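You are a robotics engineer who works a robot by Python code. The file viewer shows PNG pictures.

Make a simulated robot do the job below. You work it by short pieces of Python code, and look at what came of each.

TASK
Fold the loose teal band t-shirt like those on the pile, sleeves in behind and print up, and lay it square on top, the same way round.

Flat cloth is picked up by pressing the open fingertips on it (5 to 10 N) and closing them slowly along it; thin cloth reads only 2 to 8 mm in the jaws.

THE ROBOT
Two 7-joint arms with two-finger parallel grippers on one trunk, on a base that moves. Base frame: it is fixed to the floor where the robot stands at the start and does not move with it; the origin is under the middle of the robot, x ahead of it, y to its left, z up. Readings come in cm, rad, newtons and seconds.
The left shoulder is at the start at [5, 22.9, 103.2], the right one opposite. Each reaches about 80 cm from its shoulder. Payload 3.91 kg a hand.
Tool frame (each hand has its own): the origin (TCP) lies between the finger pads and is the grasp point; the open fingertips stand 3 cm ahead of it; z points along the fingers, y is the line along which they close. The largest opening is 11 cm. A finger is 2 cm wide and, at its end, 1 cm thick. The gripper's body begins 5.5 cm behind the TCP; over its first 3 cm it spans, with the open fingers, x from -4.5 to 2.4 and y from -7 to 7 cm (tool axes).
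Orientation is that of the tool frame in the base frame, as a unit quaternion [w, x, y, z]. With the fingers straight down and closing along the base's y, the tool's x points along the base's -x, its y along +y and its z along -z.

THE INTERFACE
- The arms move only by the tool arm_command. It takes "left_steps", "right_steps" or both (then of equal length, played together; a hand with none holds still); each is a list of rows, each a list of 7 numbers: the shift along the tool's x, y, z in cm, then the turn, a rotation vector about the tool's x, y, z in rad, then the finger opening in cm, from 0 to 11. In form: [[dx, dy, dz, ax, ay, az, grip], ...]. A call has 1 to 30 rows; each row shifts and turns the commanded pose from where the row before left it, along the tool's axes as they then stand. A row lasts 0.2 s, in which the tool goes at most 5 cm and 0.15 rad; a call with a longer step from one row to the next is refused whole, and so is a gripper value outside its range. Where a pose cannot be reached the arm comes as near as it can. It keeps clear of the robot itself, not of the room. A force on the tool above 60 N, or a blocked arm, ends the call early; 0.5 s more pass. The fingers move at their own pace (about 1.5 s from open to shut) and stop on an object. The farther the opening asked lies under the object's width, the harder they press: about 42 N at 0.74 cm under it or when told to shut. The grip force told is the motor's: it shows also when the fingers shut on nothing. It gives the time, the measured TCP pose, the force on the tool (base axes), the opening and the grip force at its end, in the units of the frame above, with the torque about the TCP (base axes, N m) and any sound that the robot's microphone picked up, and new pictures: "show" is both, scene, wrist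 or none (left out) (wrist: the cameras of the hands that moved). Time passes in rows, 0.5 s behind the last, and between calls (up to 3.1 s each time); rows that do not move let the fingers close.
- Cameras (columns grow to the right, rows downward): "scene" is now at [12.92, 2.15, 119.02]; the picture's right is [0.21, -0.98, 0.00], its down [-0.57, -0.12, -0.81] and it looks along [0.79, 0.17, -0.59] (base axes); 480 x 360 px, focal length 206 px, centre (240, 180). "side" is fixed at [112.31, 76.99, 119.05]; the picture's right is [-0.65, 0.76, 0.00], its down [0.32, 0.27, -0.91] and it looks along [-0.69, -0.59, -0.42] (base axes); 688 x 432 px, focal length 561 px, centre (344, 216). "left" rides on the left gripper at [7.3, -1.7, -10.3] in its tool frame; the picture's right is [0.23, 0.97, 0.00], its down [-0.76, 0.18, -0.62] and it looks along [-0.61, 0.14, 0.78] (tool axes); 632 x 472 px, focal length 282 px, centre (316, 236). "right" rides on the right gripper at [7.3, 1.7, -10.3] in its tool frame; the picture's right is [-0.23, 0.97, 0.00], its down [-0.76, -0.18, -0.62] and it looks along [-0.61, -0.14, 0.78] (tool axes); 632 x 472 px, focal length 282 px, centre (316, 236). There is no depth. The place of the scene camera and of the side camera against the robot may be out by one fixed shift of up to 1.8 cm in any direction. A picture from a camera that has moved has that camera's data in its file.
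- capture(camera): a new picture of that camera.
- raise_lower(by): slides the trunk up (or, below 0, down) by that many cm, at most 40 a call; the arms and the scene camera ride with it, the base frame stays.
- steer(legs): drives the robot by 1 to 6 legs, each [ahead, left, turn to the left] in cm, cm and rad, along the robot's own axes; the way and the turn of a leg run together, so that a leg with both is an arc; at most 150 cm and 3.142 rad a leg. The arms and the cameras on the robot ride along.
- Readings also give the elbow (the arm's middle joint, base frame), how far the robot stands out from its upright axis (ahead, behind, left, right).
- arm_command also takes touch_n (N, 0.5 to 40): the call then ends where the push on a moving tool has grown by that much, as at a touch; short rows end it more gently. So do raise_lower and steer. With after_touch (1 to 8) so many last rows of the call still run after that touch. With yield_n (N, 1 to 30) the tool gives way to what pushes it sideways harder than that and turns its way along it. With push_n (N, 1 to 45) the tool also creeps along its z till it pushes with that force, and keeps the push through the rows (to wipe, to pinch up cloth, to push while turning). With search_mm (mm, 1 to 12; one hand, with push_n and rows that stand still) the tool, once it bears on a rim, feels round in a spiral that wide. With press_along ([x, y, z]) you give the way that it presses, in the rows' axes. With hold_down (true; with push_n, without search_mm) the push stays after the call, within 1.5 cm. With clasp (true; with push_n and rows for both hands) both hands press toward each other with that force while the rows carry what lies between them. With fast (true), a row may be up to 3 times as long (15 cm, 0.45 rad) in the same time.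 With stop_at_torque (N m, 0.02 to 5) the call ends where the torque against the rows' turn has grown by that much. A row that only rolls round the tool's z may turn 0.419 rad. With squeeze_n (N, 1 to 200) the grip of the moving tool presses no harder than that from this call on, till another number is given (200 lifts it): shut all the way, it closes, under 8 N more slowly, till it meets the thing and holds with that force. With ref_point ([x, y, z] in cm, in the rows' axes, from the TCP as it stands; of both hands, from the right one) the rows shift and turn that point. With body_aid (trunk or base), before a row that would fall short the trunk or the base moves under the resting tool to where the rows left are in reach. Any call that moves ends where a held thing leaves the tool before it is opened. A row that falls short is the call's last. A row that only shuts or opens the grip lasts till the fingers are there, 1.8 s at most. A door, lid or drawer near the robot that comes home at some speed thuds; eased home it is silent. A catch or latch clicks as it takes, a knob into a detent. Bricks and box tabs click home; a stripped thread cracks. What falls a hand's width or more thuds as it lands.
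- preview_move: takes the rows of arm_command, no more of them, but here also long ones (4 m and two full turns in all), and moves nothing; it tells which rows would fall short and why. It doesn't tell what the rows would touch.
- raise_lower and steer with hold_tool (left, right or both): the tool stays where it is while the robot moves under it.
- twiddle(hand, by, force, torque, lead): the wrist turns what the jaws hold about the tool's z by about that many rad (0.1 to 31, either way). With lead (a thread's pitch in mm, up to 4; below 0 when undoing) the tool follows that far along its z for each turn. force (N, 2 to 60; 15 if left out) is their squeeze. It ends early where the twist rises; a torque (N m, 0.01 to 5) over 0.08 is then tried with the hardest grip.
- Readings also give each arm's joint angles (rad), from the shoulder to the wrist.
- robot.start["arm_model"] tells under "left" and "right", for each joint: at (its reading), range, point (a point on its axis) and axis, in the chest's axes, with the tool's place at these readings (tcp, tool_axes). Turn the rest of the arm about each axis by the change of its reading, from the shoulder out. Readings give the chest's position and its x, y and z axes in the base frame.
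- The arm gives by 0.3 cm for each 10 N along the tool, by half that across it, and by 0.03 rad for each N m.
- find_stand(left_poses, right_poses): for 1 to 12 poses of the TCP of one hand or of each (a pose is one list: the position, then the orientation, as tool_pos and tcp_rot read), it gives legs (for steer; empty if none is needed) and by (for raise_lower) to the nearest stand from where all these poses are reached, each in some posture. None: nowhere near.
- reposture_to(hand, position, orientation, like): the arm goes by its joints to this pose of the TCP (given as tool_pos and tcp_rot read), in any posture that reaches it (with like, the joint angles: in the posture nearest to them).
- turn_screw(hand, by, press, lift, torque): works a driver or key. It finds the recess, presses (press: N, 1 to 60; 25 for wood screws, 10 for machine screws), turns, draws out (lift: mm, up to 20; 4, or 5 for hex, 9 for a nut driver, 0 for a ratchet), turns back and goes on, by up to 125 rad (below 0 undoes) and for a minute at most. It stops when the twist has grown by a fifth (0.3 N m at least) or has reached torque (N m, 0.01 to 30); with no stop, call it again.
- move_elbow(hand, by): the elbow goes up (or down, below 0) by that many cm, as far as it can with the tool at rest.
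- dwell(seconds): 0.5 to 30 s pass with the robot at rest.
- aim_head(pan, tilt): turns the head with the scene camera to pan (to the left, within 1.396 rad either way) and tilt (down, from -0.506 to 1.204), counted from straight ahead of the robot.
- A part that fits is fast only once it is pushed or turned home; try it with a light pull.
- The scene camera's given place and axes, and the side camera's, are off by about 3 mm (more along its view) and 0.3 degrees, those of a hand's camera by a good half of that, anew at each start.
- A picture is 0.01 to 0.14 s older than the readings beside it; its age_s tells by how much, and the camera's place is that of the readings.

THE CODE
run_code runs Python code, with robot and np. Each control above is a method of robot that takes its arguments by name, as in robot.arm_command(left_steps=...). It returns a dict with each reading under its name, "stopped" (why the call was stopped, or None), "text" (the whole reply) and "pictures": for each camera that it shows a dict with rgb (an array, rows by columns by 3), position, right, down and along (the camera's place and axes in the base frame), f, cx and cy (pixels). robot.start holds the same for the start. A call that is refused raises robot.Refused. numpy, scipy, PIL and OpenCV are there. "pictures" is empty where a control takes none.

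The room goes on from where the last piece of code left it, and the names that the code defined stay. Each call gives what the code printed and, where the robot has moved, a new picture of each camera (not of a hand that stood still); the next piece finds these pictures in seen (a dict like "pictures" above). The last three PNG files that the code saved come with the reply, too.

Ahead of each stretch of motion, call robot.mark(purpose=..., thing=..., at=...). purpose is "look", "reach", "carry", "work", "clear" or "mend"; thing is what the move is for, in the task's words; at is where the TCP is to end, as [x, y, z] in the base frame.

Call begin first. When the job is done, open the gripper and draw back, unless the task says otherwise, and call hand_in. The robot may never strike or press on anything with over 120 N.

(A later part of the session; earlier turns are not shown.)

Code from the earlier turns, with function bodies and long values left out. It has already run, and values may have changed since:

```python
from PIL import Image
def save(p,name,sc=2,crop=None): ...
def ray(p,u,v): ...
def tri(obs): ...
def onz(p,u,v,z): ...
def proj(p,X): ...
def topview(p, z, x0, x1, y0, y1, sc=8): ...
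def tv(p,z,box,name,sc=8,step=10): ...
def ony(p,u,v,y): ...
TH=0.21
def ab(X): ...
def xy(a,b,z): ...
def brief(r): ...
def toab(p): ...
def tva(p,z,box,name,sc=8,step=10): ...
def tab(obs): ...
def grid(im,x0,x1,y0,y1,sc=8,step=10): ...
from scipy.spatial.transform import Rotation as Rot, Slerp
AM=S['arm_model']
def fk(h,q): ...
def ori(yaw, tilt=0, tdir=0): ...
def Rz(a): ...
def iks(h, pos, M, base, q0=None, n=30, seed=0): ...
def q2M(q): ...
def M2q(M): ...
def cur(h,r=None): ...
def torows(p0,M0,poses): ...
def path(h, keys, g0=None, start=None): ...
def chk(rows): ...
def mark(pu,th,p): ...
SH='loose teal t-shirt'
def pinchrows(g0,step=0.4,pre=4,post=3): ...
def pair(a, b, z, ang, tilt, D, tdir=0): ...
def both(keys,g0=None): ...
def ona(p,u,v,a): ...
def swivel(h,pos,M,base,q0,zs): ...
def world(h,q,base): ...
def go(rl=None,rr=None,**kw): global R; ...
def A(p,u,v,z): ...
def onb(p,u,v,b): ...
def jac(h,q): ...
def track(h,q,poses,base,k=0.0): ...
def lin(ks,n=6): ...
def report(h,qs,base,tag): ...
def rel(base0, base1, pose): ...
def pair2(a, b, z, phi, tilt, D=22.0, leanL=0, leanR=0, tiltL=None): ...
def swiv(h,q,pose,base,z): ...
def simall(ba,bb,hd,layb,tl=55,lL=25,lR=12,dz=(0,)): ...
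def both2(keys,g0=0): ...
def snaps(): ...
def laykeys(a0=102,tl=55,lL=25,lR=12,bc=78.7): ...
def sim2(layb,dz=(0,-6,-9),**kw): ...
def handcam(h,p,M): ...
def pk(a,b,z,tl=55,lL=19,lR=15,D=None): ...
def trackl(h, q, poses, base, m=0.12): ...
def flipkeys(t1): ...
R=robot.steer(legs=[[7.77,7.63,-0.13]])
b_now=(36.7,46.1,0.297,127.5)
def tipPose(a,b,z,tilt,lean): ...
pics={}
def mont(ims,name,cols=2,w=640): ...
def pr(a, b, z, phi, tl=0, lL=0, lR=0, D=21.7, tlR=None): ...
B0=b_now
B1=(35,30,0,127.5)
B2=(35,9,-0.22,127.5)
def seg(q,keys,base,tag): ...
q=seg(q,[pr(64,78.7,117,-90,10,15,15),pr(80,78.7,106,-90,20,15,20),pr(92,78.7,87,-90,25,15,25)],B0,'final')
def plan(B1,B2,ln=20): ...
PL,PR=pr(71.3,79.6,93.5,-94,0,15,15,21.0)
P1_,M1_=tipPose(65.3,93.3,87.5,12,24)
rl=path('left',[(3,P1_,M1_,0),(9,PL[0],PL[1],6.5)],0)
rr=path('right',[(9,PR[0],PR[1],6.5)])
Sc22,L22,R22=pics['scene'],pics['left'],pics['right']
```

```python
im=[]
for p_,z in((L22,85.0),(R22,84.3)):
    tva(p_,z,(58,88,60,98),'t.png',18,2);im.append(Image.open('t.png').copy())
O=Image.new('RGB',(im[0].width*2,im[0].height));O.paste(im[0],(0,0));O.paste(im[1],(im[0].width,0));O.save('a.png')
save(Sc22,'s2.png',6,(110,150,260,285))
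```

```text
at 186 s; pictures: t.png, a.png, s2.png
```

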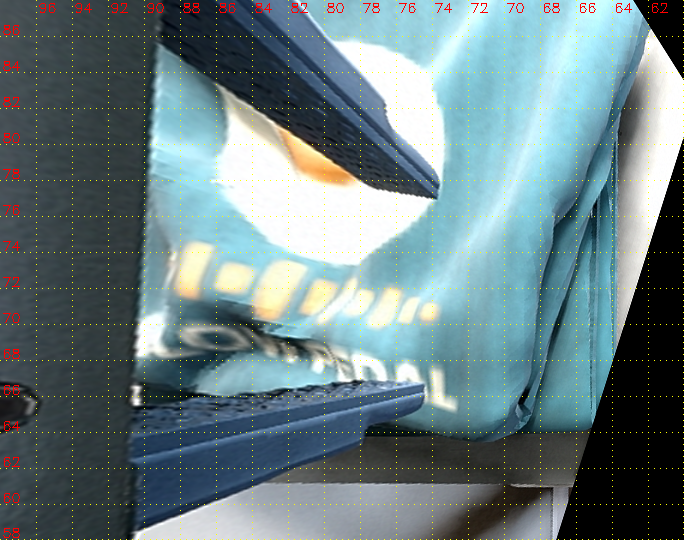

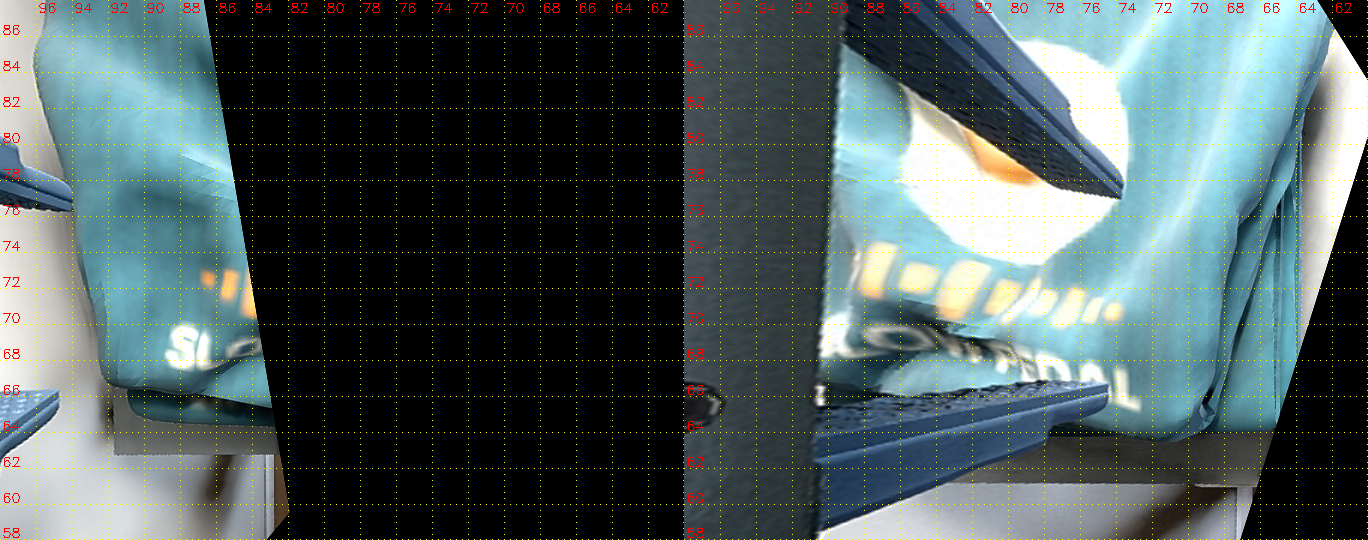

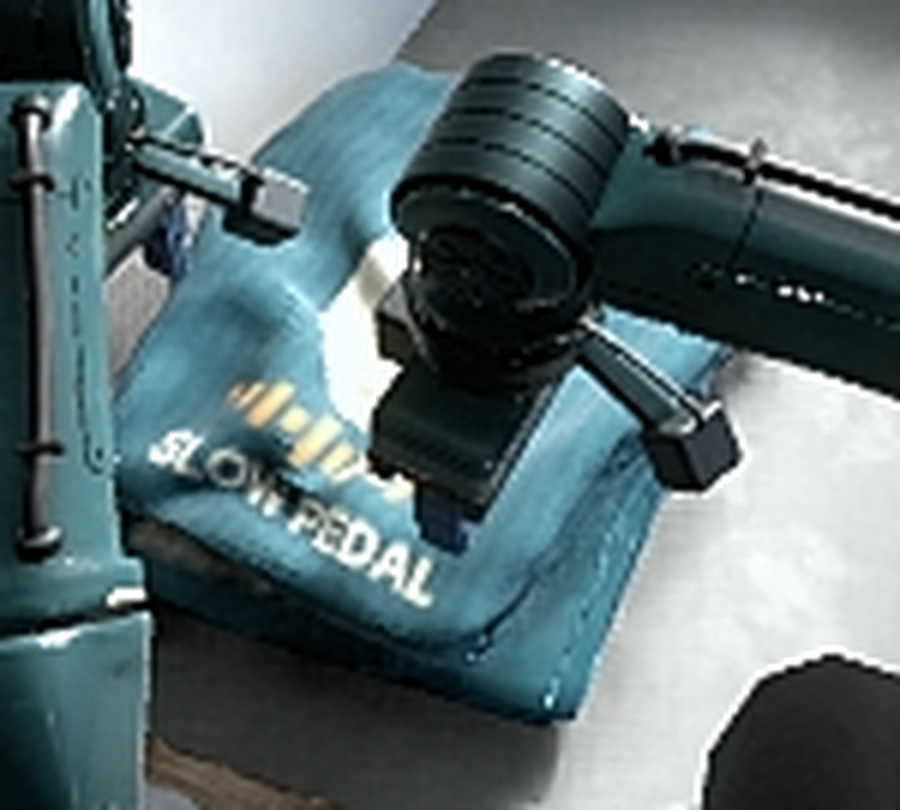

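```python
PL,PR=pr(71.05,80.1,87.2,-97,0,15,15,20.4)
print(np.round(PL[0],1),np.round(PR[0],1))
mark('mend',SH,PL[0])
rl,rr=both2([(4,(PL,PR),6.5)],6.5)
go(rl,rr,show='none')
rows=[[0,0,0,0,0,0,6.5]]*5+[[0,0,0,0,0,0,float(g)] for g in np.arange(6.1,1.0,-0.4)]+[[0,0,0,0,0,0,0]]*3
R=robot.arm_command(left_steps=rows,right_steps=rows,push_n=8,show='none');brief(R)
```

```text
[72.3 90.2 87.2] [69.8 70.  87.2]
[(4, np.float64(1.59), np.float64(0.013)), (4, np.float64(1.62), np.float64(0.013))] every row is in reach
stopped None t 186.9
left ab [72.33 90.21 87.5 ] F [-0.4, -0.4, 8.3] open 6.45 gf 0.0 elbow [45.8 71.9 98.6] q [0.314, -0.031, 0.182, 1.574, -0.304, -1.717, 0.913]
right ab [69.79 69.97 87.28] F [1.0, -0.6, 3.5] open 6.5 gf 0.0 elbow [ 67.7  35.  105.5] q [0.757, -0.052, -1.306, 1.351, 0.686, -1.361, 0.11]
base ab [36.7 46.1] 0.507 chest z 127.52 out [52.0, 30.0, 36.0, 30.0]
stopped None t 196.6
left ab [72.34 90.2  87.44] F [0.7, 0.1, 7.9] open 0.65 gf 13.3 elbow [45.8 71.8 98.6] q [0.311, -0.033, 0.182, 1.574, -0.307, -1.714, 0.913]
right ab [69.81 70.25 86.94] F [1.7, 0.7, 9.2] open 0.78 gf 39.4 elbow [ 67.4  35.2 105.4] q [0.752, -0.061, -1.306, 1.335, 0.681, -1.347, 0.105]
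base ab [36.7 46.1] 0.507 chest z 127.5 out [52.0, 30.0, 36.0, 30.0]
at 197 s; pictures: scene, right, left, side
```

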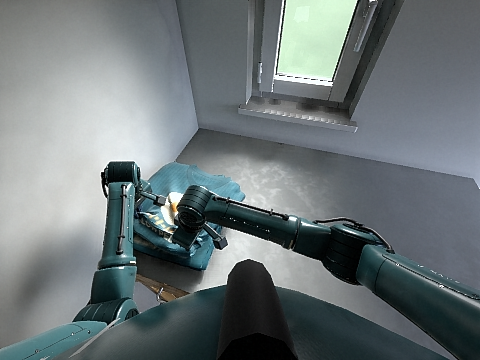

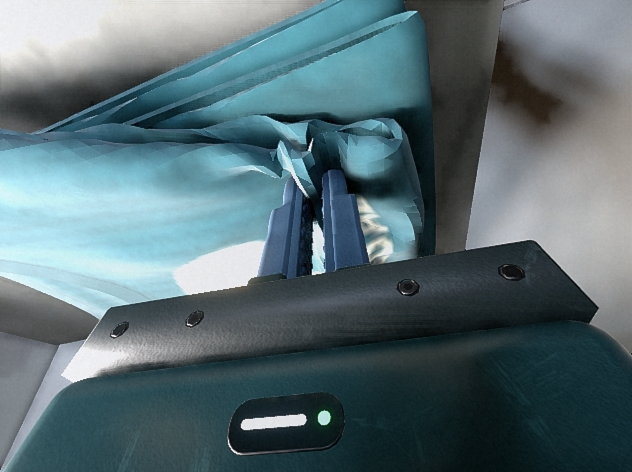

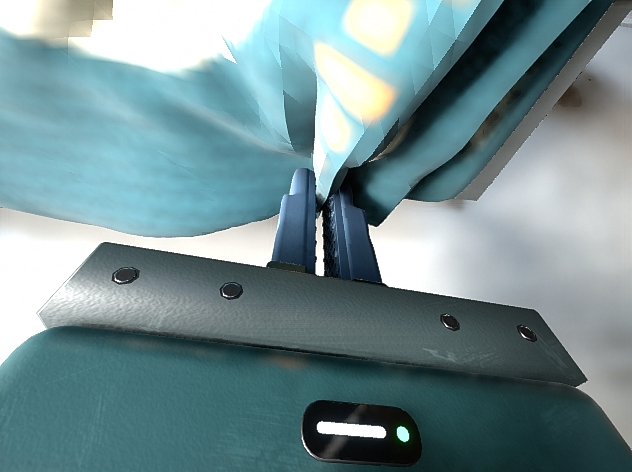

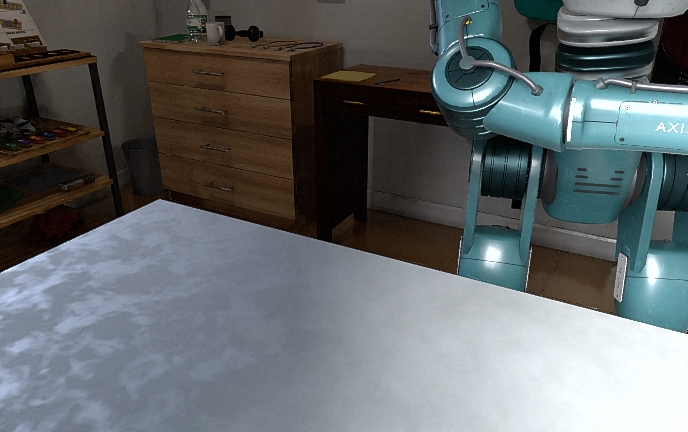

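```python
import time
rgs=np.array(AM['left']['range'])
def ev(q,segs):
    # segs: list of (base,keys); the arms ride between segs
    sc=9;qq=[np.array(x,float) for x in q];eb=0
    for base,keys in segs:
        for i,h in enumerate(('left','right')):
            st=world(h,qq[i],base)[:2]
            qs=trackl(h,qq[i],lin([st]+[k[i] for k in keys],5),base)
            if qs is None: return -9,qq
            mg=np.minimum(qs-rgs[:,0],rgs[:,1]-qs).min();sc=min(sc,mg,np.abs(qs[:,5]).min()-0.2,qs[:,3].min()-0.5)
            if h=='left':
                e=max(world(h,x,base)[2][3][1] for x in qs[::2]);sc=min(sc,0.15+(86-e)*0.03)
            qq[i]=qs[-1]
    return sc,qq
q_now=[R['left_joint angles'],R['right_joint angles']]
Dn=20.4
def mk1(x):
    B1=(x[0],x[1],x[2],127.5);l=x[3]
    P=lambda a,b,z,phi,tl,tr: pr(a,b,z,phi,tl,l,l,Dn,tr)
    hang=P(x[4],x[5],125,x[6],x[7],x[8])
    ride=tuple(rel(B0,B1,k) for k in hang)
    return [(B0,[pr(75,79.5,101,-97,15,15,15,Dn,10),ride]),(B1,[P(76.5,56,118,-180,x[9],x[10]),P(76.5,37,102,-180,x[11],x[12]),P(76.5,20,83,-180,x[13],0)])]
x0=np.array([35,34,0,20, 82,52,-150,35,10, 20,-20,20,-10,15.])
sg=np.array([1,2,.06,3, 2,2,8,6,6, 6,6,6,6,4.])
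lo=np.array([28,26,-.3,12, 74,45,-180,-10,-40, -30,-45,-20,-40,0.]);hi=np.array([36,44,.2,30, 90,60,-120,55,50, 45,20,45,20,25.])
def opt(mk,q,x0,sg,lo,hi,T=60,seed=0):
    rs=np.random.RandomState(seed);best=ev(q,mk(x0))[0];xb=x0.copy();t0=time.time();n=0
    while time.time()-t0<T:
        x=np.clip(xb+sg*rs.randn(len(xb))*(rs.rand(len(xb))<0.4),lo,hi);s=ev(q,mk(x))[0];n+=1
        if s>best: best,xb=s,x
    print(n,round(best,3),np.round(xb,2).tolist());return xb
x1=opt(mk1,q_now,x0,sg,lo,hi,50)
q=q_now
for b_,k_ in mk1(x1): q=seg(q,k_,b_,'s');print([np.round(k[0],1) for k in k_[-1]])
```

```text
188 0.085 [28.0, 34.68, -0.2, 30.0, 81.43, 53.83, -132.32, 0.27, 28.42, -22.74, -35.67, 27.32, 3.31, 10.67]
   s left margin 0.08 (j6) |q6|min 1.74 maxstep 0.22 elbow b max 72 zmin 99 end q [ 1.26 -0.28  0.57  1.54 -1.15 -1.89  0.12] elb [ 65.  71. 120.]
   s right margin 0.12 (j2) |q6|min 1.39 maxstep 0.18 elbow b max 44 zmin 106 end q [ 1.67 -0.28 -1.27  1.41  0.93 -1.67  0.42] elb [ 73.  44. 131.]
[array([ 77.2,  98.1, 125. ]), array([ 72.2,  78.4, 125. ])]
   s left margin 0.09 (j6) |q6|min 0.91 maxstep 0.26 elbow b max 45 zmin 101 end q [ 0.71 -0.28 -0.54  0.65 -0.13 -0.91  0.92] elb [ 56.  43. 106.]
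   s right margin 0.11 (j2) |q6|min 0.95 maxstep 0.25 elbow b max 16 zmin 121 end q [ 1.4   0.26 -2.39  1.81  0.42 -0.95  2.06] elb [ 56.  -1. 121.]
[array([86.7, 20. , 83. ]), array([66.3, 20. , 83. ])]
at 197 s; pictures: none, as the robot has not moved
```

```python
def mk2(x):
    l=x[0];ac=x[1]
    P=lambda a,b,z,phi,tl,tr: pr(a,b,z,phi,tl,l,l,Dn,tr)
    B1=(35.5,x[2],x[3],127.5)
    hang=P(x[4],x[5],125,x[6],x[7],x[8])
    dphi=np.degrees(B0[2]-B1[2])
    return [(B0,[pr(75,79.5,101,-97,15,15,15,Dn,10),hang,P(ac,55,119,-180+dphi,x[9],x[10]),P(ac,51,110,-180+dphi,x[11],x[12])]),(B1,[P(ac,20,83,-180,x[13],0)])]
x0=np.array([20,77,28,0.25, 80,75,-115,35,25, 10,-10,10,-10,15.])
sg=np.array([3,1,2,.04, 2,2,8,6,6, 6,6,6,6,4.])
lo=np.array([12,75,22,0.15, 74,66,-150,-10,-40, -30,-45,-20,-40,0.]);hi=np.array([28,80,36,.3, 90,78,-95,55,50, 45,30,45,30,25.])
x2=opt(mk2,q_now,x0,sg,lo,hi,50)
q=q_now
for b_,k_ in mk2(x2): print('from',[np.round(world(h,qq,b_)[0],1) for h,qq in zip(('left','right'),q)]);q=seg(q,k_,b_,'s');print([np.round(k[0],1) for k in k_[-1]])
```

```text
165 0.12 [23.74, 77.44, 24.24, 0.2, 86.38, 78.0, -130.91, 52.17, 19.54, 37.19, -7.69, -3.44, 14.34, 22.94]
from [array([72.4, 90.6, 87.3]), array([69.8, 70.6, 86.9])]
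   s left margin 0.12 (j6) |q6|min 1.72 maxstep 0.11 elbow b max 73 zmin 99 end q [ 1.05 -0.19 -0.93  1.4   0.43 -1.89  0.83] elb [ 63.  70. 114.]
   s right margin 0.12 (j6) |q6|min 1.39 maxstep 0.20 elbow b max 40 zmin 106 end q [ 1.68  0.19 -1.67  2.25  1.42 -1.89  2.17] elb [ 79.  31. 131.]
[array([ 87.6,  52. , 110. ]), array([ 67.3,  50. , 110. ])]
from [array([ 86.7,  25. , 110. ]), array([ 66.3,  25. , 110. ])]
   s left margin 0.22 (j6) |q6|min 0.90 maxstep 0.15 elbow b max 46 zmin 104 end q [ 0.64 -0.18 -0.95  0.92  0.47 -0.9   0.72] elb [ 56.  44. 104.]
   s right margin 0.18 (j6) |q6|min 1.34 maxstep 0.13 elbow b max 4 zmin 116 end q [ 1.21  0.38 -2.27  2.04  0.46 -1.34  2.31] elb [ 73.  -2. 116.]
[array([87.6, 20. , 83. ]), array([67.2, 20. , 83. ])]
at 197 s; pictures: none, as the robot has not moved
```

```python
k1=pr(75.5,79.3,100,-98,14,17,17,Dn,9)
mark('mend',SH,k1[0][0])
rl,rr=both2([(6,k1,0)],0)
go(rl,rr,show='none')
```

```text
[(6, np.float64(2.23), np.float64(0.04)), (6, np.float64(2.3), np.float64(0.027))] every row is in reach
stopped None t 198.7
left ab [76.95 89.52 99.54] F [0.8, -0.3, -1.0] open 0.62 gf 12.6 elbow [ 50.3  71.9 100.8] q [0.469, -0.073, 0.194, 1.772, -0.267, -1.852, 0.883]
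right ab [74.1  69.2  99.53] F [0.6, 0.1, -0.7] open 0.75 gf 38.4 elbow [ 71.6  35.1 109.8] q [0.939, -0.023, -1.206, 1.567, 0.693, -1.62, 0.169]
base ab [36.7 46.1] 0.507 chest z 127.5 out [55.0, 30.0, 34.0, 30.0]
at 199 s; pictures: scene, right, left, side
```

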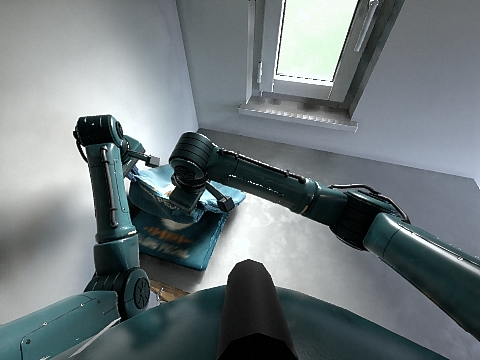

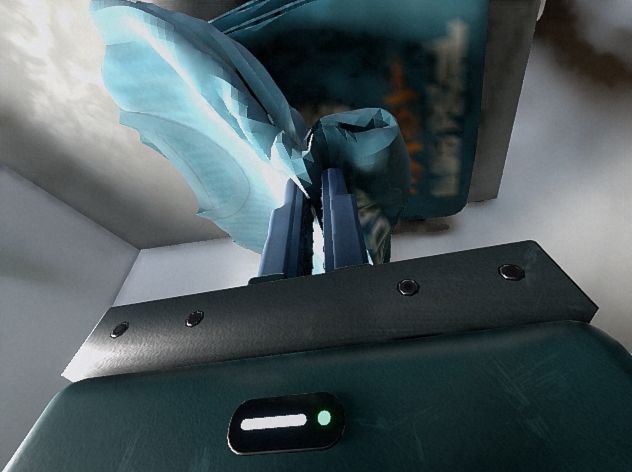

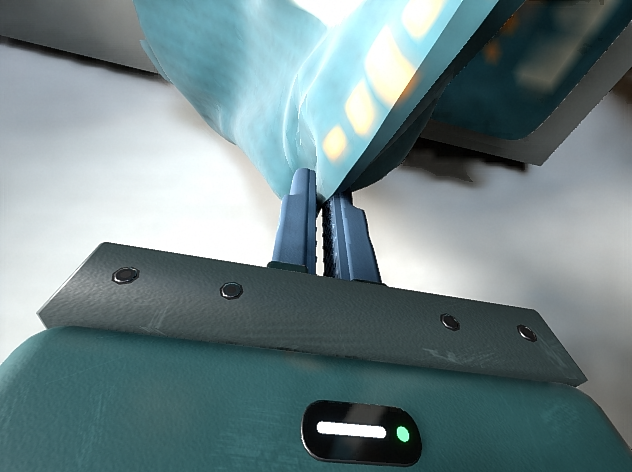

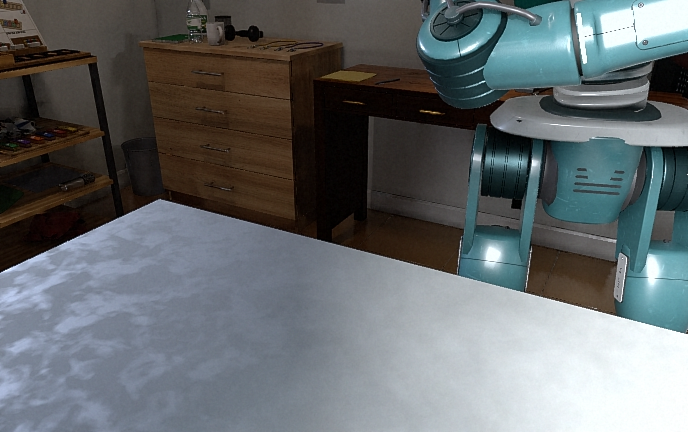

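```python
P=lambda a,b,z,phi,tl,tr,l=22: pr(a,b,z,phi,tl,l,l,Dn,tr)
ks=[(6,P(82,78.5,114,-102,35,20,20),0),(11,P(84.5,74,124.5,-120,48,22),0),(21,P(78.5,54,123,-175,32,-5),0)]
q=[R['left_joint angles'],R['right_joint angles']]
seg(q,[k[1] for k in ks],B0,'x')
rl,rr=both2(ks,0)
mark('mend',SH,ks[-1][1][0][0])
go(rl,rr,show='none')
```

```text
x left margin 0.12 (j6) |q6|min 1.81 maxstep 0.20 elbow b max 74 zmin 101 end q [ 1.07 -0.21 -0.38  1.49  0.68 -1.88  0.78] elb [ 63.  70. 115.]
   x right margin 0.12 (j6) |q6|min 1.65 maxstep 0.20 elbow b max 37 zmin 111 end q [ 1.78  0.31 -1.25  2.2   1.58 -1.89  2.09] elb [ 78.  27. 134.]
[(21, np.float64(3.84), np.float64(0.1)), (21, np.float64(2.96), np.float64(0.106))] every row is in reach
stopped None t 203.9
left ab [ 88.55  54.8  122.83] F [0.3, -0.2, -1.0] open 0.47 gf 41.7 elbow [ 63.1  73.8 115.7] q [1.119, -0.093, -0.517, 1.499, 0.843, -1.792, 0.874]
right ab [ 68.33  52.94 122.94] F [0.6, 0.2, -1.0] open 0.7 gf 35.4 elbow [ 76.9  25.  139. ] q [1.953, 0.347, -1.407, 2.196, 1.651, -1.703, 2.082]
base ab [36.7 46.1] 0.507 chest z 127.59 out [56.0, 30.0, 30.0, 37.0]
at 204 s; pictures: scene, right, left, side
```

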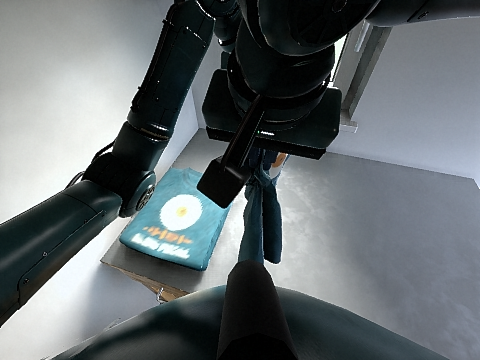

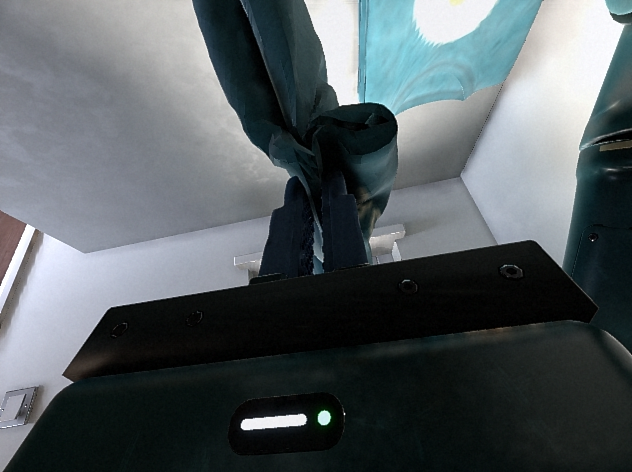

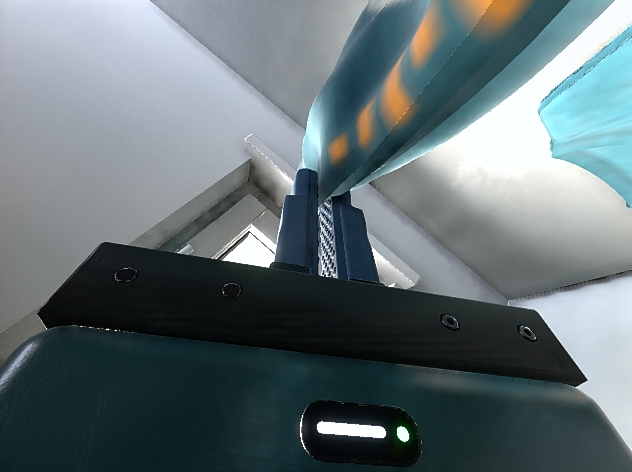

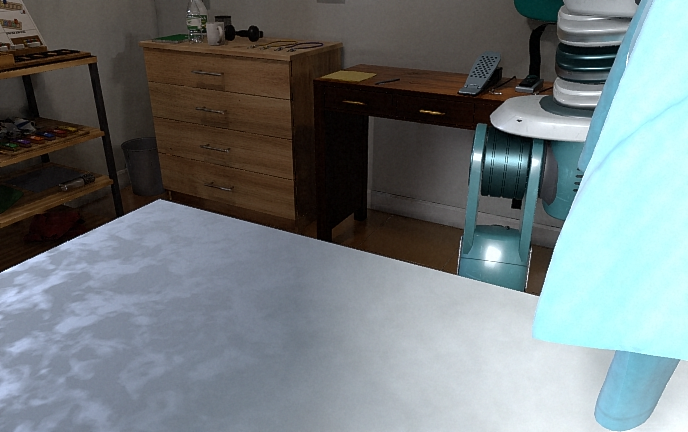

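```python
Sc23,Sd23,L23,R23=[robot.capture(camera=c)['pictures'][c] for c in('scene','side','left','right')]
def gam(p,g=0.55):
    im=p['rgb'] if isinstance(p,dict) else p
    return (255*(np.asarray(im)/255.)**g).astype(np.uint8)
save(gam(Sc23),'s2.png',6,(200,130,330,290))
for uv in[(535,338),(687,357),(600,420),(630,431),(650,0),(600,170)]:
    print(uv,[ona(Sd23,*uv,a).tolist() for a in(68,78,88,95)])
for uv in[(282,262),(262,262),(240,258)]:
    print(uv,[A(Sc23,*uv,z).tolist() for z in(80,85,90)])
save(gam(R23),'r.png',1.5)
```

```text
(535, 338) [[68.0, 45.6, 78.6], [78.0, 46.7, 85.6], [88.0, 47.8, 92.6], [95.0, 48.5, 97.5]]
(687, 357) [[68.0, 60.5, 81.6], [78.0, 59.0, 88.1], [88.0, 57.5, 94.5], [95.0, 56.5, 99.1]]
(600, 420) [[68.0, 54.2, 70.0], [78.0, 53.8, 78.5], [88.0, 53.4, 86.9], [95.0, 53.1, 92.9]]
(630, 431) [[68.0, 57.4, 69.9], [78.0, 56.5, 78.4], [88.0, 55.5, 86.9], [95.0, 54.8, 92.8]]
(650, 0) [[68.0, 50.1, 115.8], [78.0, 50.4, 116.3], [88.0, 50.7, 116.9], [95.0, 50.9, 117.3]]
(600, 170) [[68.0, 48.9, 100.1], [78.0, 49.4, 103.3], [88.0, 49.9, 106.6], [95.0, 50.3, 108.9]]
(282, 262) [[72.5, 43.9, 80.0], [70.5, 44.3, 85.0], [68.5, 44.7, 90.0]]
(262, 262) [[70.8, 49.5, 80.0], [69.0, 49.5, 85.0], [67.1, 49.4, 90.0]]
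(240, 258) [[70.1, 56.0, 80.0], [68.3, 55.4, 85.0], [66.5, 54.9, 90.0]]
at 207 s; pictures: s2.png, r.png
```

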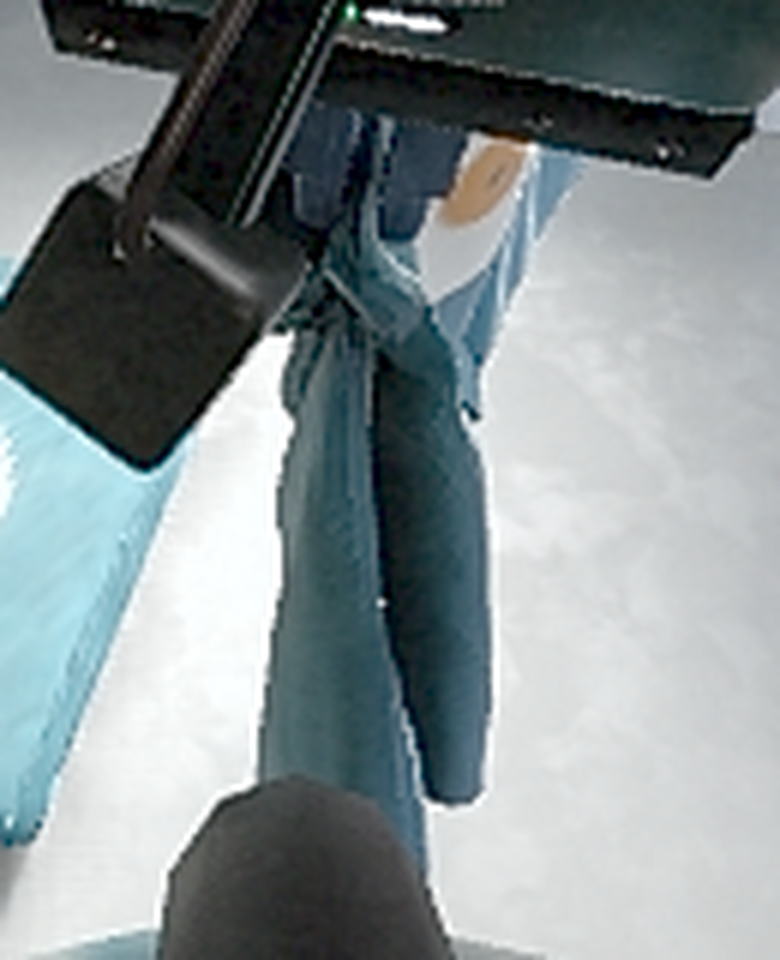

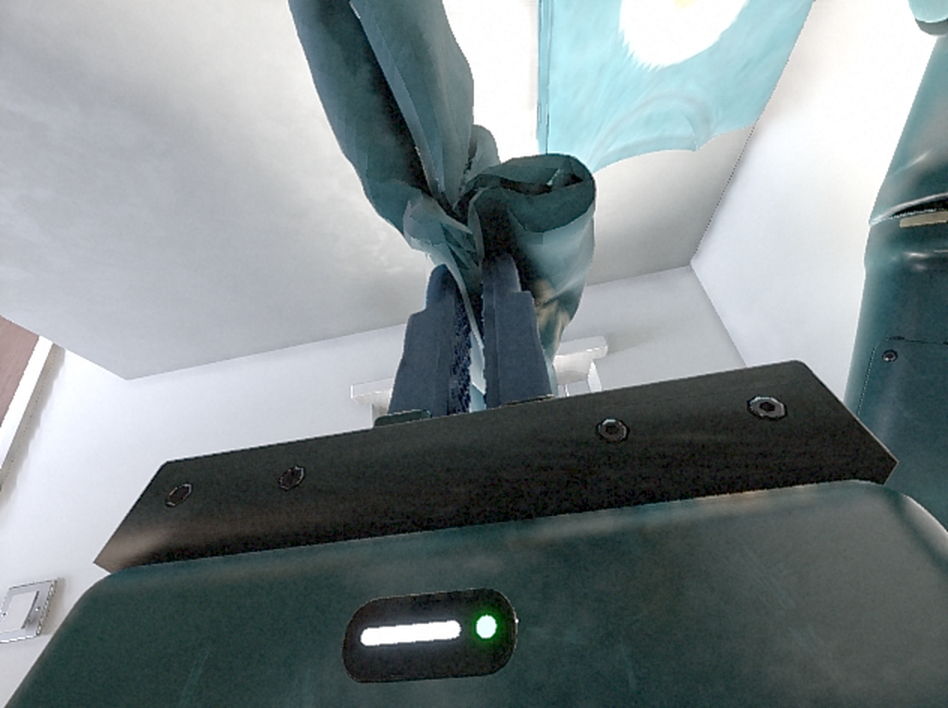

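```python
def basenow():
    x,y,hh=R['robot x, y, heading'];p=ab([x,y,0]);return (p[0],p[1],hh-TH,R['chest position'][2])
def step_to(a,b,hd,**kw):
    global R
    B=basenow();dh=hd-B[2];d=Rz(-(B[2]+dh/2))@np.array([a-B[0],b-B[1],0])
    R=robot.steer(legs=[[float(d[0]),float(d[1]),float(dh)]],**kw);brief(R)
    for l in R['text'].split('\n'):
        if 'sound' in l or 'scan' in l or 'bump' in l: print('!!',l)
def qnow(): return [R['left_joint angles'],R['right_joint angles']]
ks=[(4,P(78.3,59.5,115,-176,22,-8),0),(7,P(78,56,107,-175,15,-3),0),(11,P(78.3,48,100,-172,8,0),0)]
q=seg(qnow(),[k[1] for k in ks],B0,'x')
B1=(35.5,34,0.157,127.5)
print([np.round(world(h,qq,B1)[0],1) for h,qq in zip(('left','right'),q)])
q=seg(q,[P(77,24,83,-180,15,0)],B1,'y')
rl,rr=both2(ks,0)
mark('mend',SH,(87.2,24,83))
go(rl,rr,show='none')
step_to(*B1[:3])
```

```text
x left margin 0.21 (j6) |q6|min 1.57 maxstep 0.04 elbow b max 78 zmin 109 end q [ 0.87 -0.16 -0.96  1.31  0.43 -1.57  0.9 ] elb [ 60.  70. 109.]
   x right margin 0.11 (j4) |q6|min 1.47 maxstep 0.04 elbow b max 31 zmin 128 end q [ 1.62  0.41 -2.04  2.4   0.94 -1.47  2.26] elb [ 79.  24. 128.]
[array([ 87.2,  30.1, 100. ]), array([ 66.8,  30.1, 100. ])]
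   y left margin 0.09 (j2) |q6|min 0.85 maxstep 0.29 elbow b max 54 zmin 107 end q [ 0.9  -0.31 -1.47  0.69  0.73 -0.85  1.05] elb [ 61.  50. 110.]
   y right margin 0.12 (j4) |q6|min 1.24 maxstep 0.08 elbow b max 6 zmin 118 end q [ 1.28  0.49 -2.39  2.12  0.39 -1.24  2.31] elb [ 72.   3. 118.]
[(11, np.float64(3.15), np.float64(0.044)), (11, np.float64(3.21), np.float64(0.03))] every row is in reach
stopped None t 209.9
left ab [88.46 49.47 99.95] F [0.2, 0.0, -0.5] open 0.45 gf 41.9 elbow [ 59.2  69.8 108.5] q [0.855, -0.162, -0.944, 1.314, 0.41, -1.569, 0.88]
right ab [68.17 46.56 99.96] F [0.6, 0.0, -0.6] open 0.7 gf 36.4 elbow [ 79.1  23.6 127.8] q [1.611, 0.408, -2.033, 2.393, 0.946, -1.475, 2.25]
base ab [36.7 46.1] 0.507 chest z 127.54 out [53.0, 30.0, 30.0, 40.0]
stopped None t 212.2
left ab [ 87.15  30.34 100.  ] F [-0.1, -0.4, -0.6] open 0.45 gf 42.1 elbow [ 61.1  54.5 108.6] q [0.857, -0.162, -0.944, 1.312, 0.412, -1.576, 0.88]
right ab [ 66.71  30.24 100.  ] F [0.5, 0.0, -1.2] open 0.68 gf 36.1 elbow [ 74.3   6.1 127.8] q [1.613, 0.407, -2.032, 2.393, 0.949, -1.477, 2.248]
base ab [35.  33.9] 0.366 chest z 127.53 out [53.0, 30.0, 30.0, 40.0]
at 212 s; pictures: scene, right, left, side
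```

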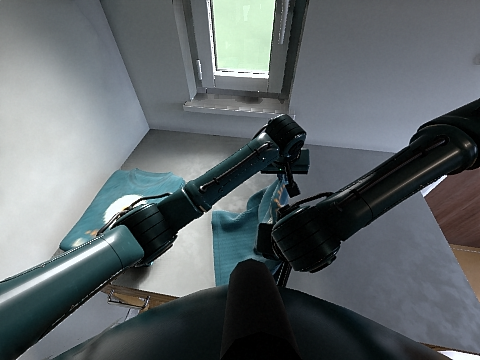

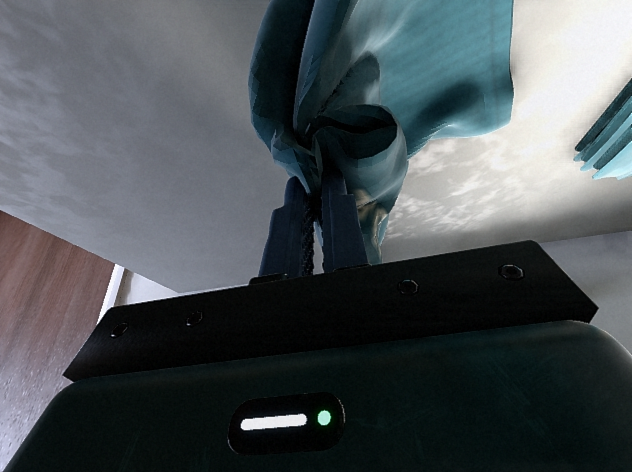

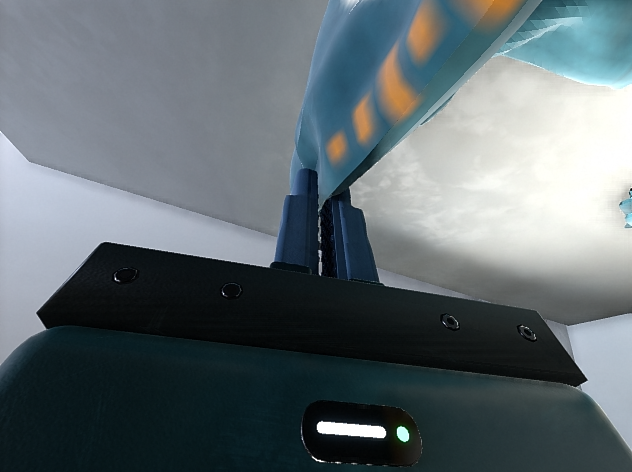

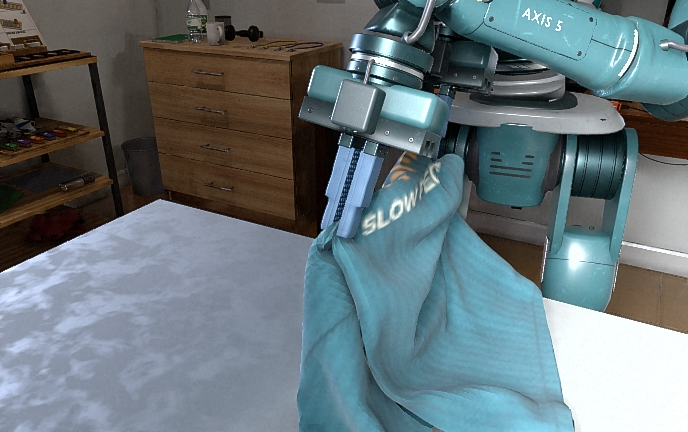

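```python
brief(R)
Sc24,Sd24,L24,R24=[robot.capture(camera=c)['pictures'][c] for c in('scene','side','left','right')]
tva(Sc24,78,(55,115,10,70),'a.png',12,5)
save(Sd24,'s.png',1.5)
print([A(R24,*uv,78).tolist() for uv in[(512,0),(512,120),(490,132),(420,140)]])
print([A(Sd24,*uv,78).tolist() for uv in[(542,295),(573,428),(298,420)]])
```

```text
stopped None t 212.2
left ab [ 87.15  30.34 100.  ] F [-0.1, -0.4, -0.6] open 0.45 gf 42.1 elbow [ 61.1  54.5 108.6] q [0.857, -0.162, -0.944, 1.312, 0.412, -1.576, 0.88]
right ab [ 66.71  30.24 100.  ] F [0.5, 0.0, -1.2] open 0.68 gf 36.1 elbow [ 74.3   6.1 127.8] q [1.613, 0.407, -2.032, 2.393, 0.949, -1.477, 2.248]
base ab [35.  33.9] 0.366 chest z 127.53 out [53.0, 30.0, 30.0, 40.0]
[[71.1, 48.9, 78.0], [85.3, 54.0, 78.0], [86.6, 51.7, 78.0], [85.3, 42.5, 78.0]]
[[57.1, 44.4, 78.0], [79.8, 51.7, 78.0], [91.7, 27.9, 78.0]]
at 212 s; pictures: a.png, s.png
```

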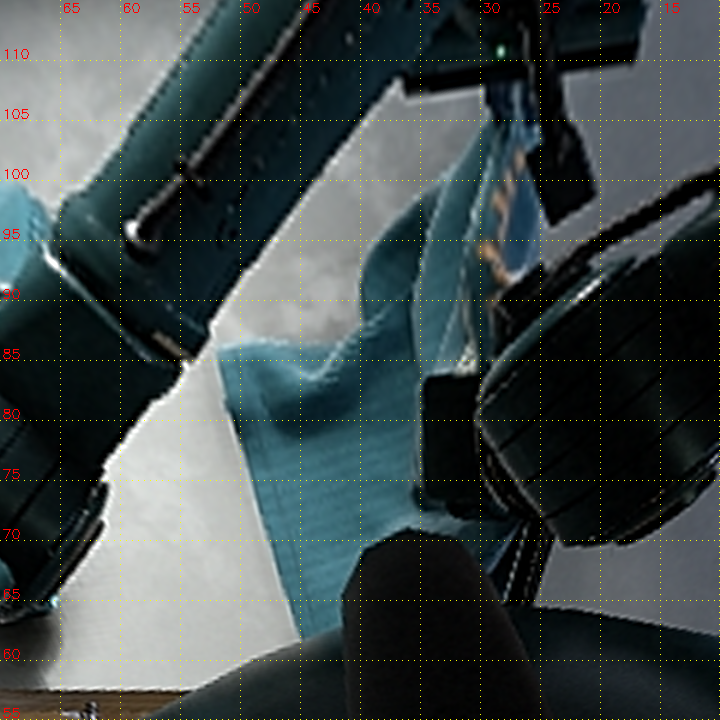

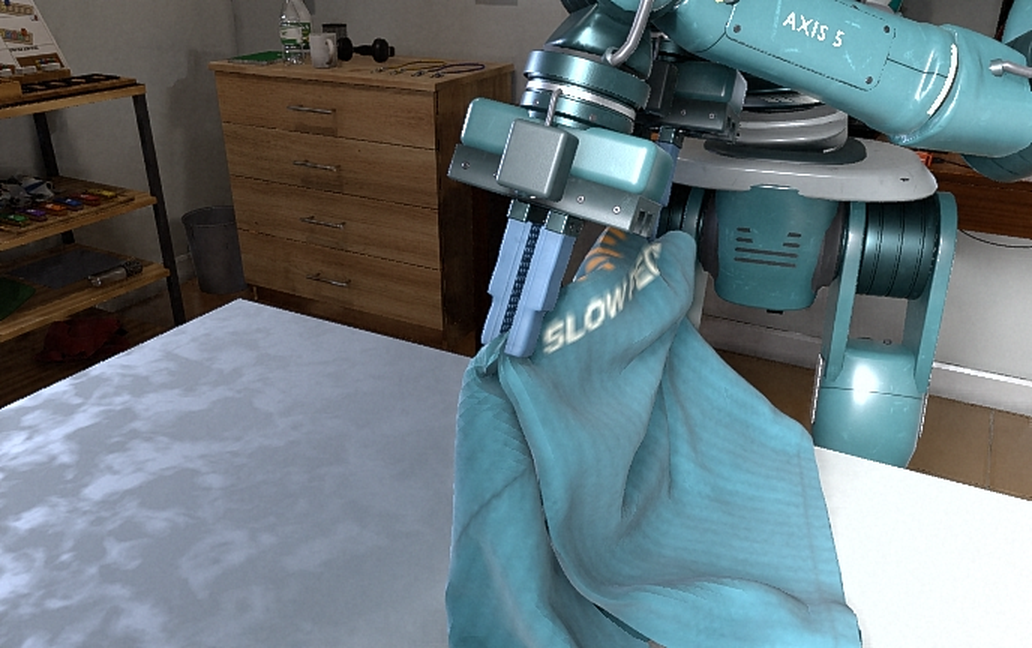

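```python
Bn=basenow()
k1=P(78.6,27.5,90,-174.5,14,0,24)
q=seg(qnow(),[k1],Bn,'x')
B1=(36,28,0.06,127.5)
print([np.round(world(h,qq,B1)[0],1) for h,qq in zip(('left','right'),q)])
q=seg(q,[P(79.5,17.5,82.5,-180,16,0,24)],B1,'y')
rl,rr=both2([(4,k1,0)],0)
mark('mend',SH,(89.7,17.5,82.5))
go(rl,rr,show='none')
step_to(*B1[:3])
```

```text
x left margin 0.18 (j2) |q6|min 1.20 maxstep 0.05 elbow b max 54 zmin 106 end q [ 0.75 -0.22 -0.97  1.03  0.31 -1.2   0.96] elb [ 59.  52. 106.]
   x right margin 0.13 (j4) |q6|min 1.29 maxstep 0.06 elbow b max 6 zmin 123 end q [ 1.45  0.5  -2.3   2.25  0.54 -1.29  2.18] elb [ 73.   3. 123.]
[array([89. , 17.4, 90. ]), array([68.6, 17.4, 90. ])]
   y left margin 0.12 (j2) |q6|min 0.90 maxstep 0.05 elbow b max 44 zmin 106 end q [ 0.73 -0.28 -0.99  0.71  0.33 -0.9   0.9 ] elb [ 61.  42. 106.]
   y right margin 0.22 (j3) |q6|min 1.18 maxstep 0.03 elbow b max -5 zmin 118 end q [ 1.29  0.44 -2.35  2.02  0.41 -1.18  2.2 ] elb [ 70.  -5. 118.]
[(4, np.float64(2.57), np.float64(0.038)), (4, np.float64(2.7), np.float64(0.025))] every row is in reach
stopped None t 213.7
left ab [88.79 28.52 90.01] F [-0.1, -0.4, -0.5] open 0.45 gf 42.1 elbow [ 58.7  52.5 106.1] q [0.738, -0.211, -0.97, 1.051, 0.304, -1.204, 0.956]
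right ab [68.46 26.53 90.01] F [0.4, -0.2, -0.3] open 0.68 gf 36.1 elbow [ 72.3   1.6 121. ] q [1.372, 0.548, -2.22, 2.257, 0.52, -1.335, 2.11]
base ab [35.  33.9] 0.366 chest z 127.55 out [54.0, 30.0, 30.0, 44.0]
stopped None t 215.5
left ab [89.03 17.63 89.98] F [0.0, -0.1, -0.2] open 0.45 gf 42.3 elbow [ 61.4  44.5 106.2] q [0.738, -0.213, -0.97, 1.049, 0.304, -1.204, 0.956]
right ab [68.61 17.61 89.94] F [0.6, 0.1, -0.9] open 0.68 gf 36.1 elbow [ 70.1  -7.6 120.9] q [1.372, 0.546, -2.22, 2.257, 0.518, -1.333, 2.11]
base ab [36.4 28. ] 0.274 chest z 127.53 out [54.0, 30.0, 30.0, 44.0]
at 216 s; pictures: scene, right, left, side
```

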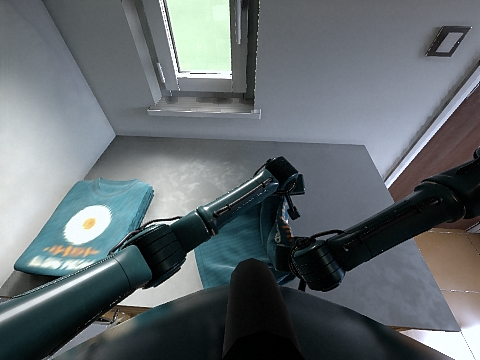

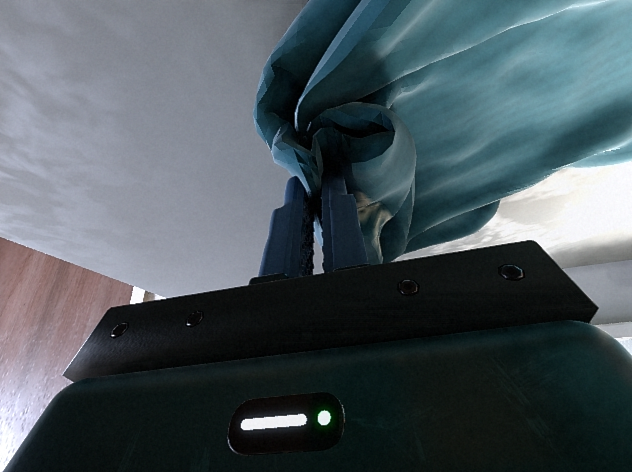

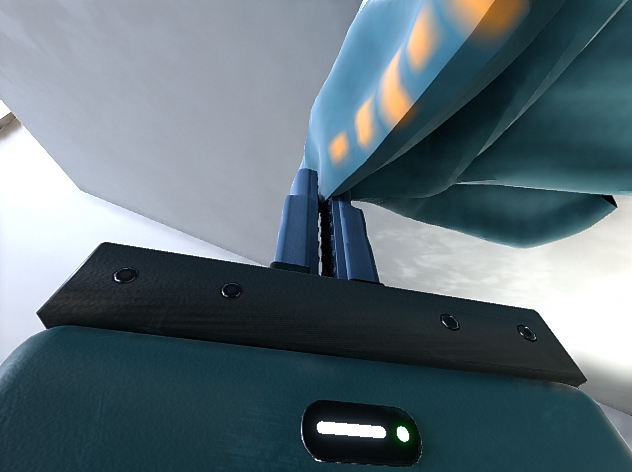

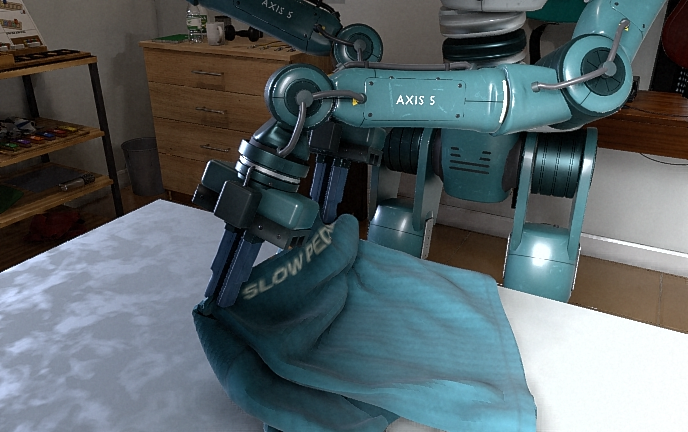

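```python
Bn=basenow()
ks=[(3,P(79.5,17,82.8,-180,16,0,24),0),(6,P(79.5,17,82.8,-180,16,0,24),5),(9,P(78,20,92,-180,10,0,20),6.5),(16,pr(73,38,96,-190,0,10,10,23,0),7)]
seg(qnow(),[k[1] for k in ks],Bn,'x')
rl,rr=both2(ks,0)
for r_ in(rl,rr):
    for i in(3,4,5): r_[i][6]=5.0
mark('mend',SH,ks[-1][1][0][0])
go(rl,rr,show='none')
Sc25,Sd25,L25,R25=[robot.capture(camera=c)['pictures'][c] for c in('scene','side','left','right')]
tva(Sd25,78.3,(50,105,0,60),'a.png',13,5)
```

```text
x left margin 0.12 (j2) |q6|min 0.91 maxstep 0.08 elbow b max 58 zmin 106 end q [ 0.79  0.24 -0.93  1.59  0.67 -1.75  0.7 ] elb [ 62.  58. 107.]
   x right margin 0.24 (j4) |q6|min 1.21 maxstep 0.08 elbow b max 14 zmin 117 end q [ 1.28 -0.14 -1.8   1.82  1.11 -1.58  2.26] elb [ 71.  14. 118.]
[(16, np.float64(4.39), np.float64(0.044)), (16, np.float64(4.38), np.float64(0.035))] every row is in reach
stopped None t 220.2
left ab [84.27 36.11 96.03] F [0.4, -0.1, -0.2] open 7.1 gf 0.1 elbow [ 61.3  57.6 106. ] q [0.745, 0.213, -0.866, 1.597, 0.602, -1.777, 0.654]
right ab [61.62 40.1  96.05] F [0.5, -0.2, -0.3] open 7.1 gf 0.1 elbow [ 70.5  13.2 116.1] q [1.194, -0.127, -1.744, 1.824, 1.04, -1.656, 2.218]
base ab [36.4 27.9] 0.274 chest z 127.61 out [52.0, 30.0, 35.0, 30.0]
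at 220 s; pictures: scene, right, left, side, a.png
```

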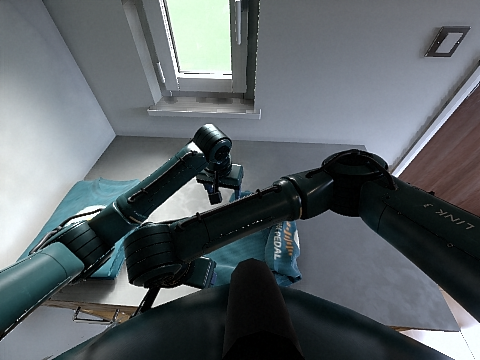

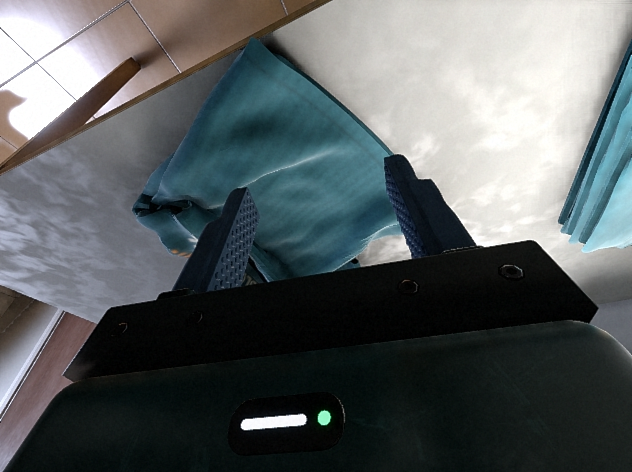

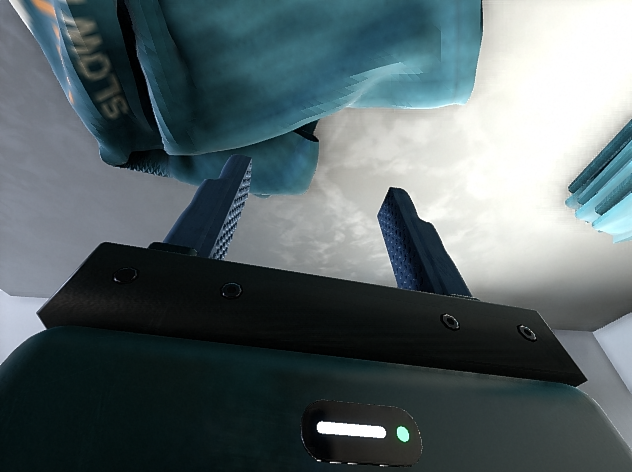

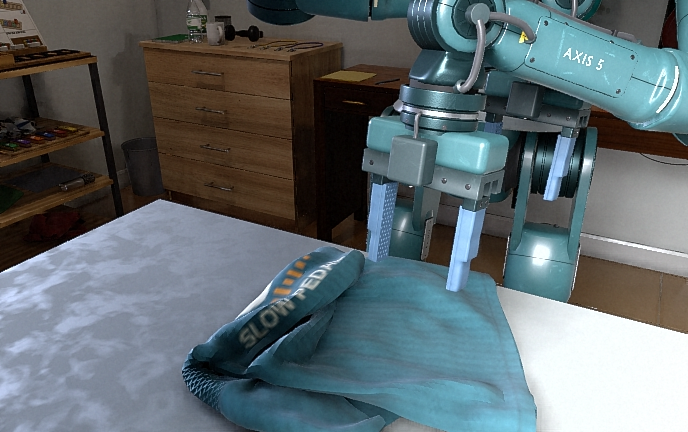

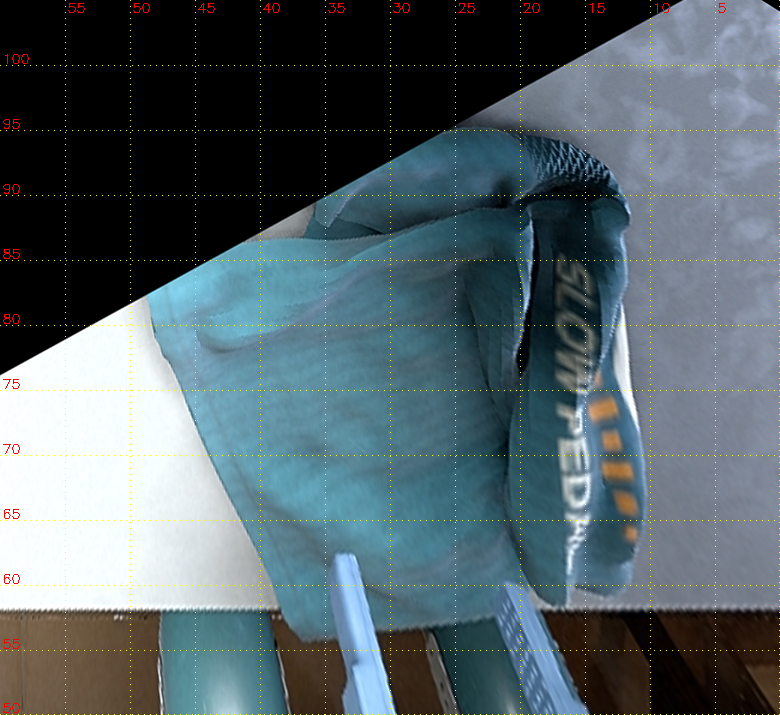

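```python
save(gam(R25,0.7),'r.png',3,(110,10,450,300))
save(gam(L25,0.7),'l.png',2.4,(60,0,520,240))
im=[]
for p_,z in((R25,78.3),(L25,78.3)):
    q_=dict(p_);q_['rgb']=gam(p_,0.7)
    tva(q_,z,(52,102,8,58),'a.png',13,5);im.append(Image.open('a.png').copy())
O=Image.new('RGB',(im[0].width*2,im[0].height));O.paste(im[0],(0,0));O.paste(im[1],(im[0].width,0));O.save('a.png')
```

```text
at 220 s; pictures: r.png, l.png, a.png
```

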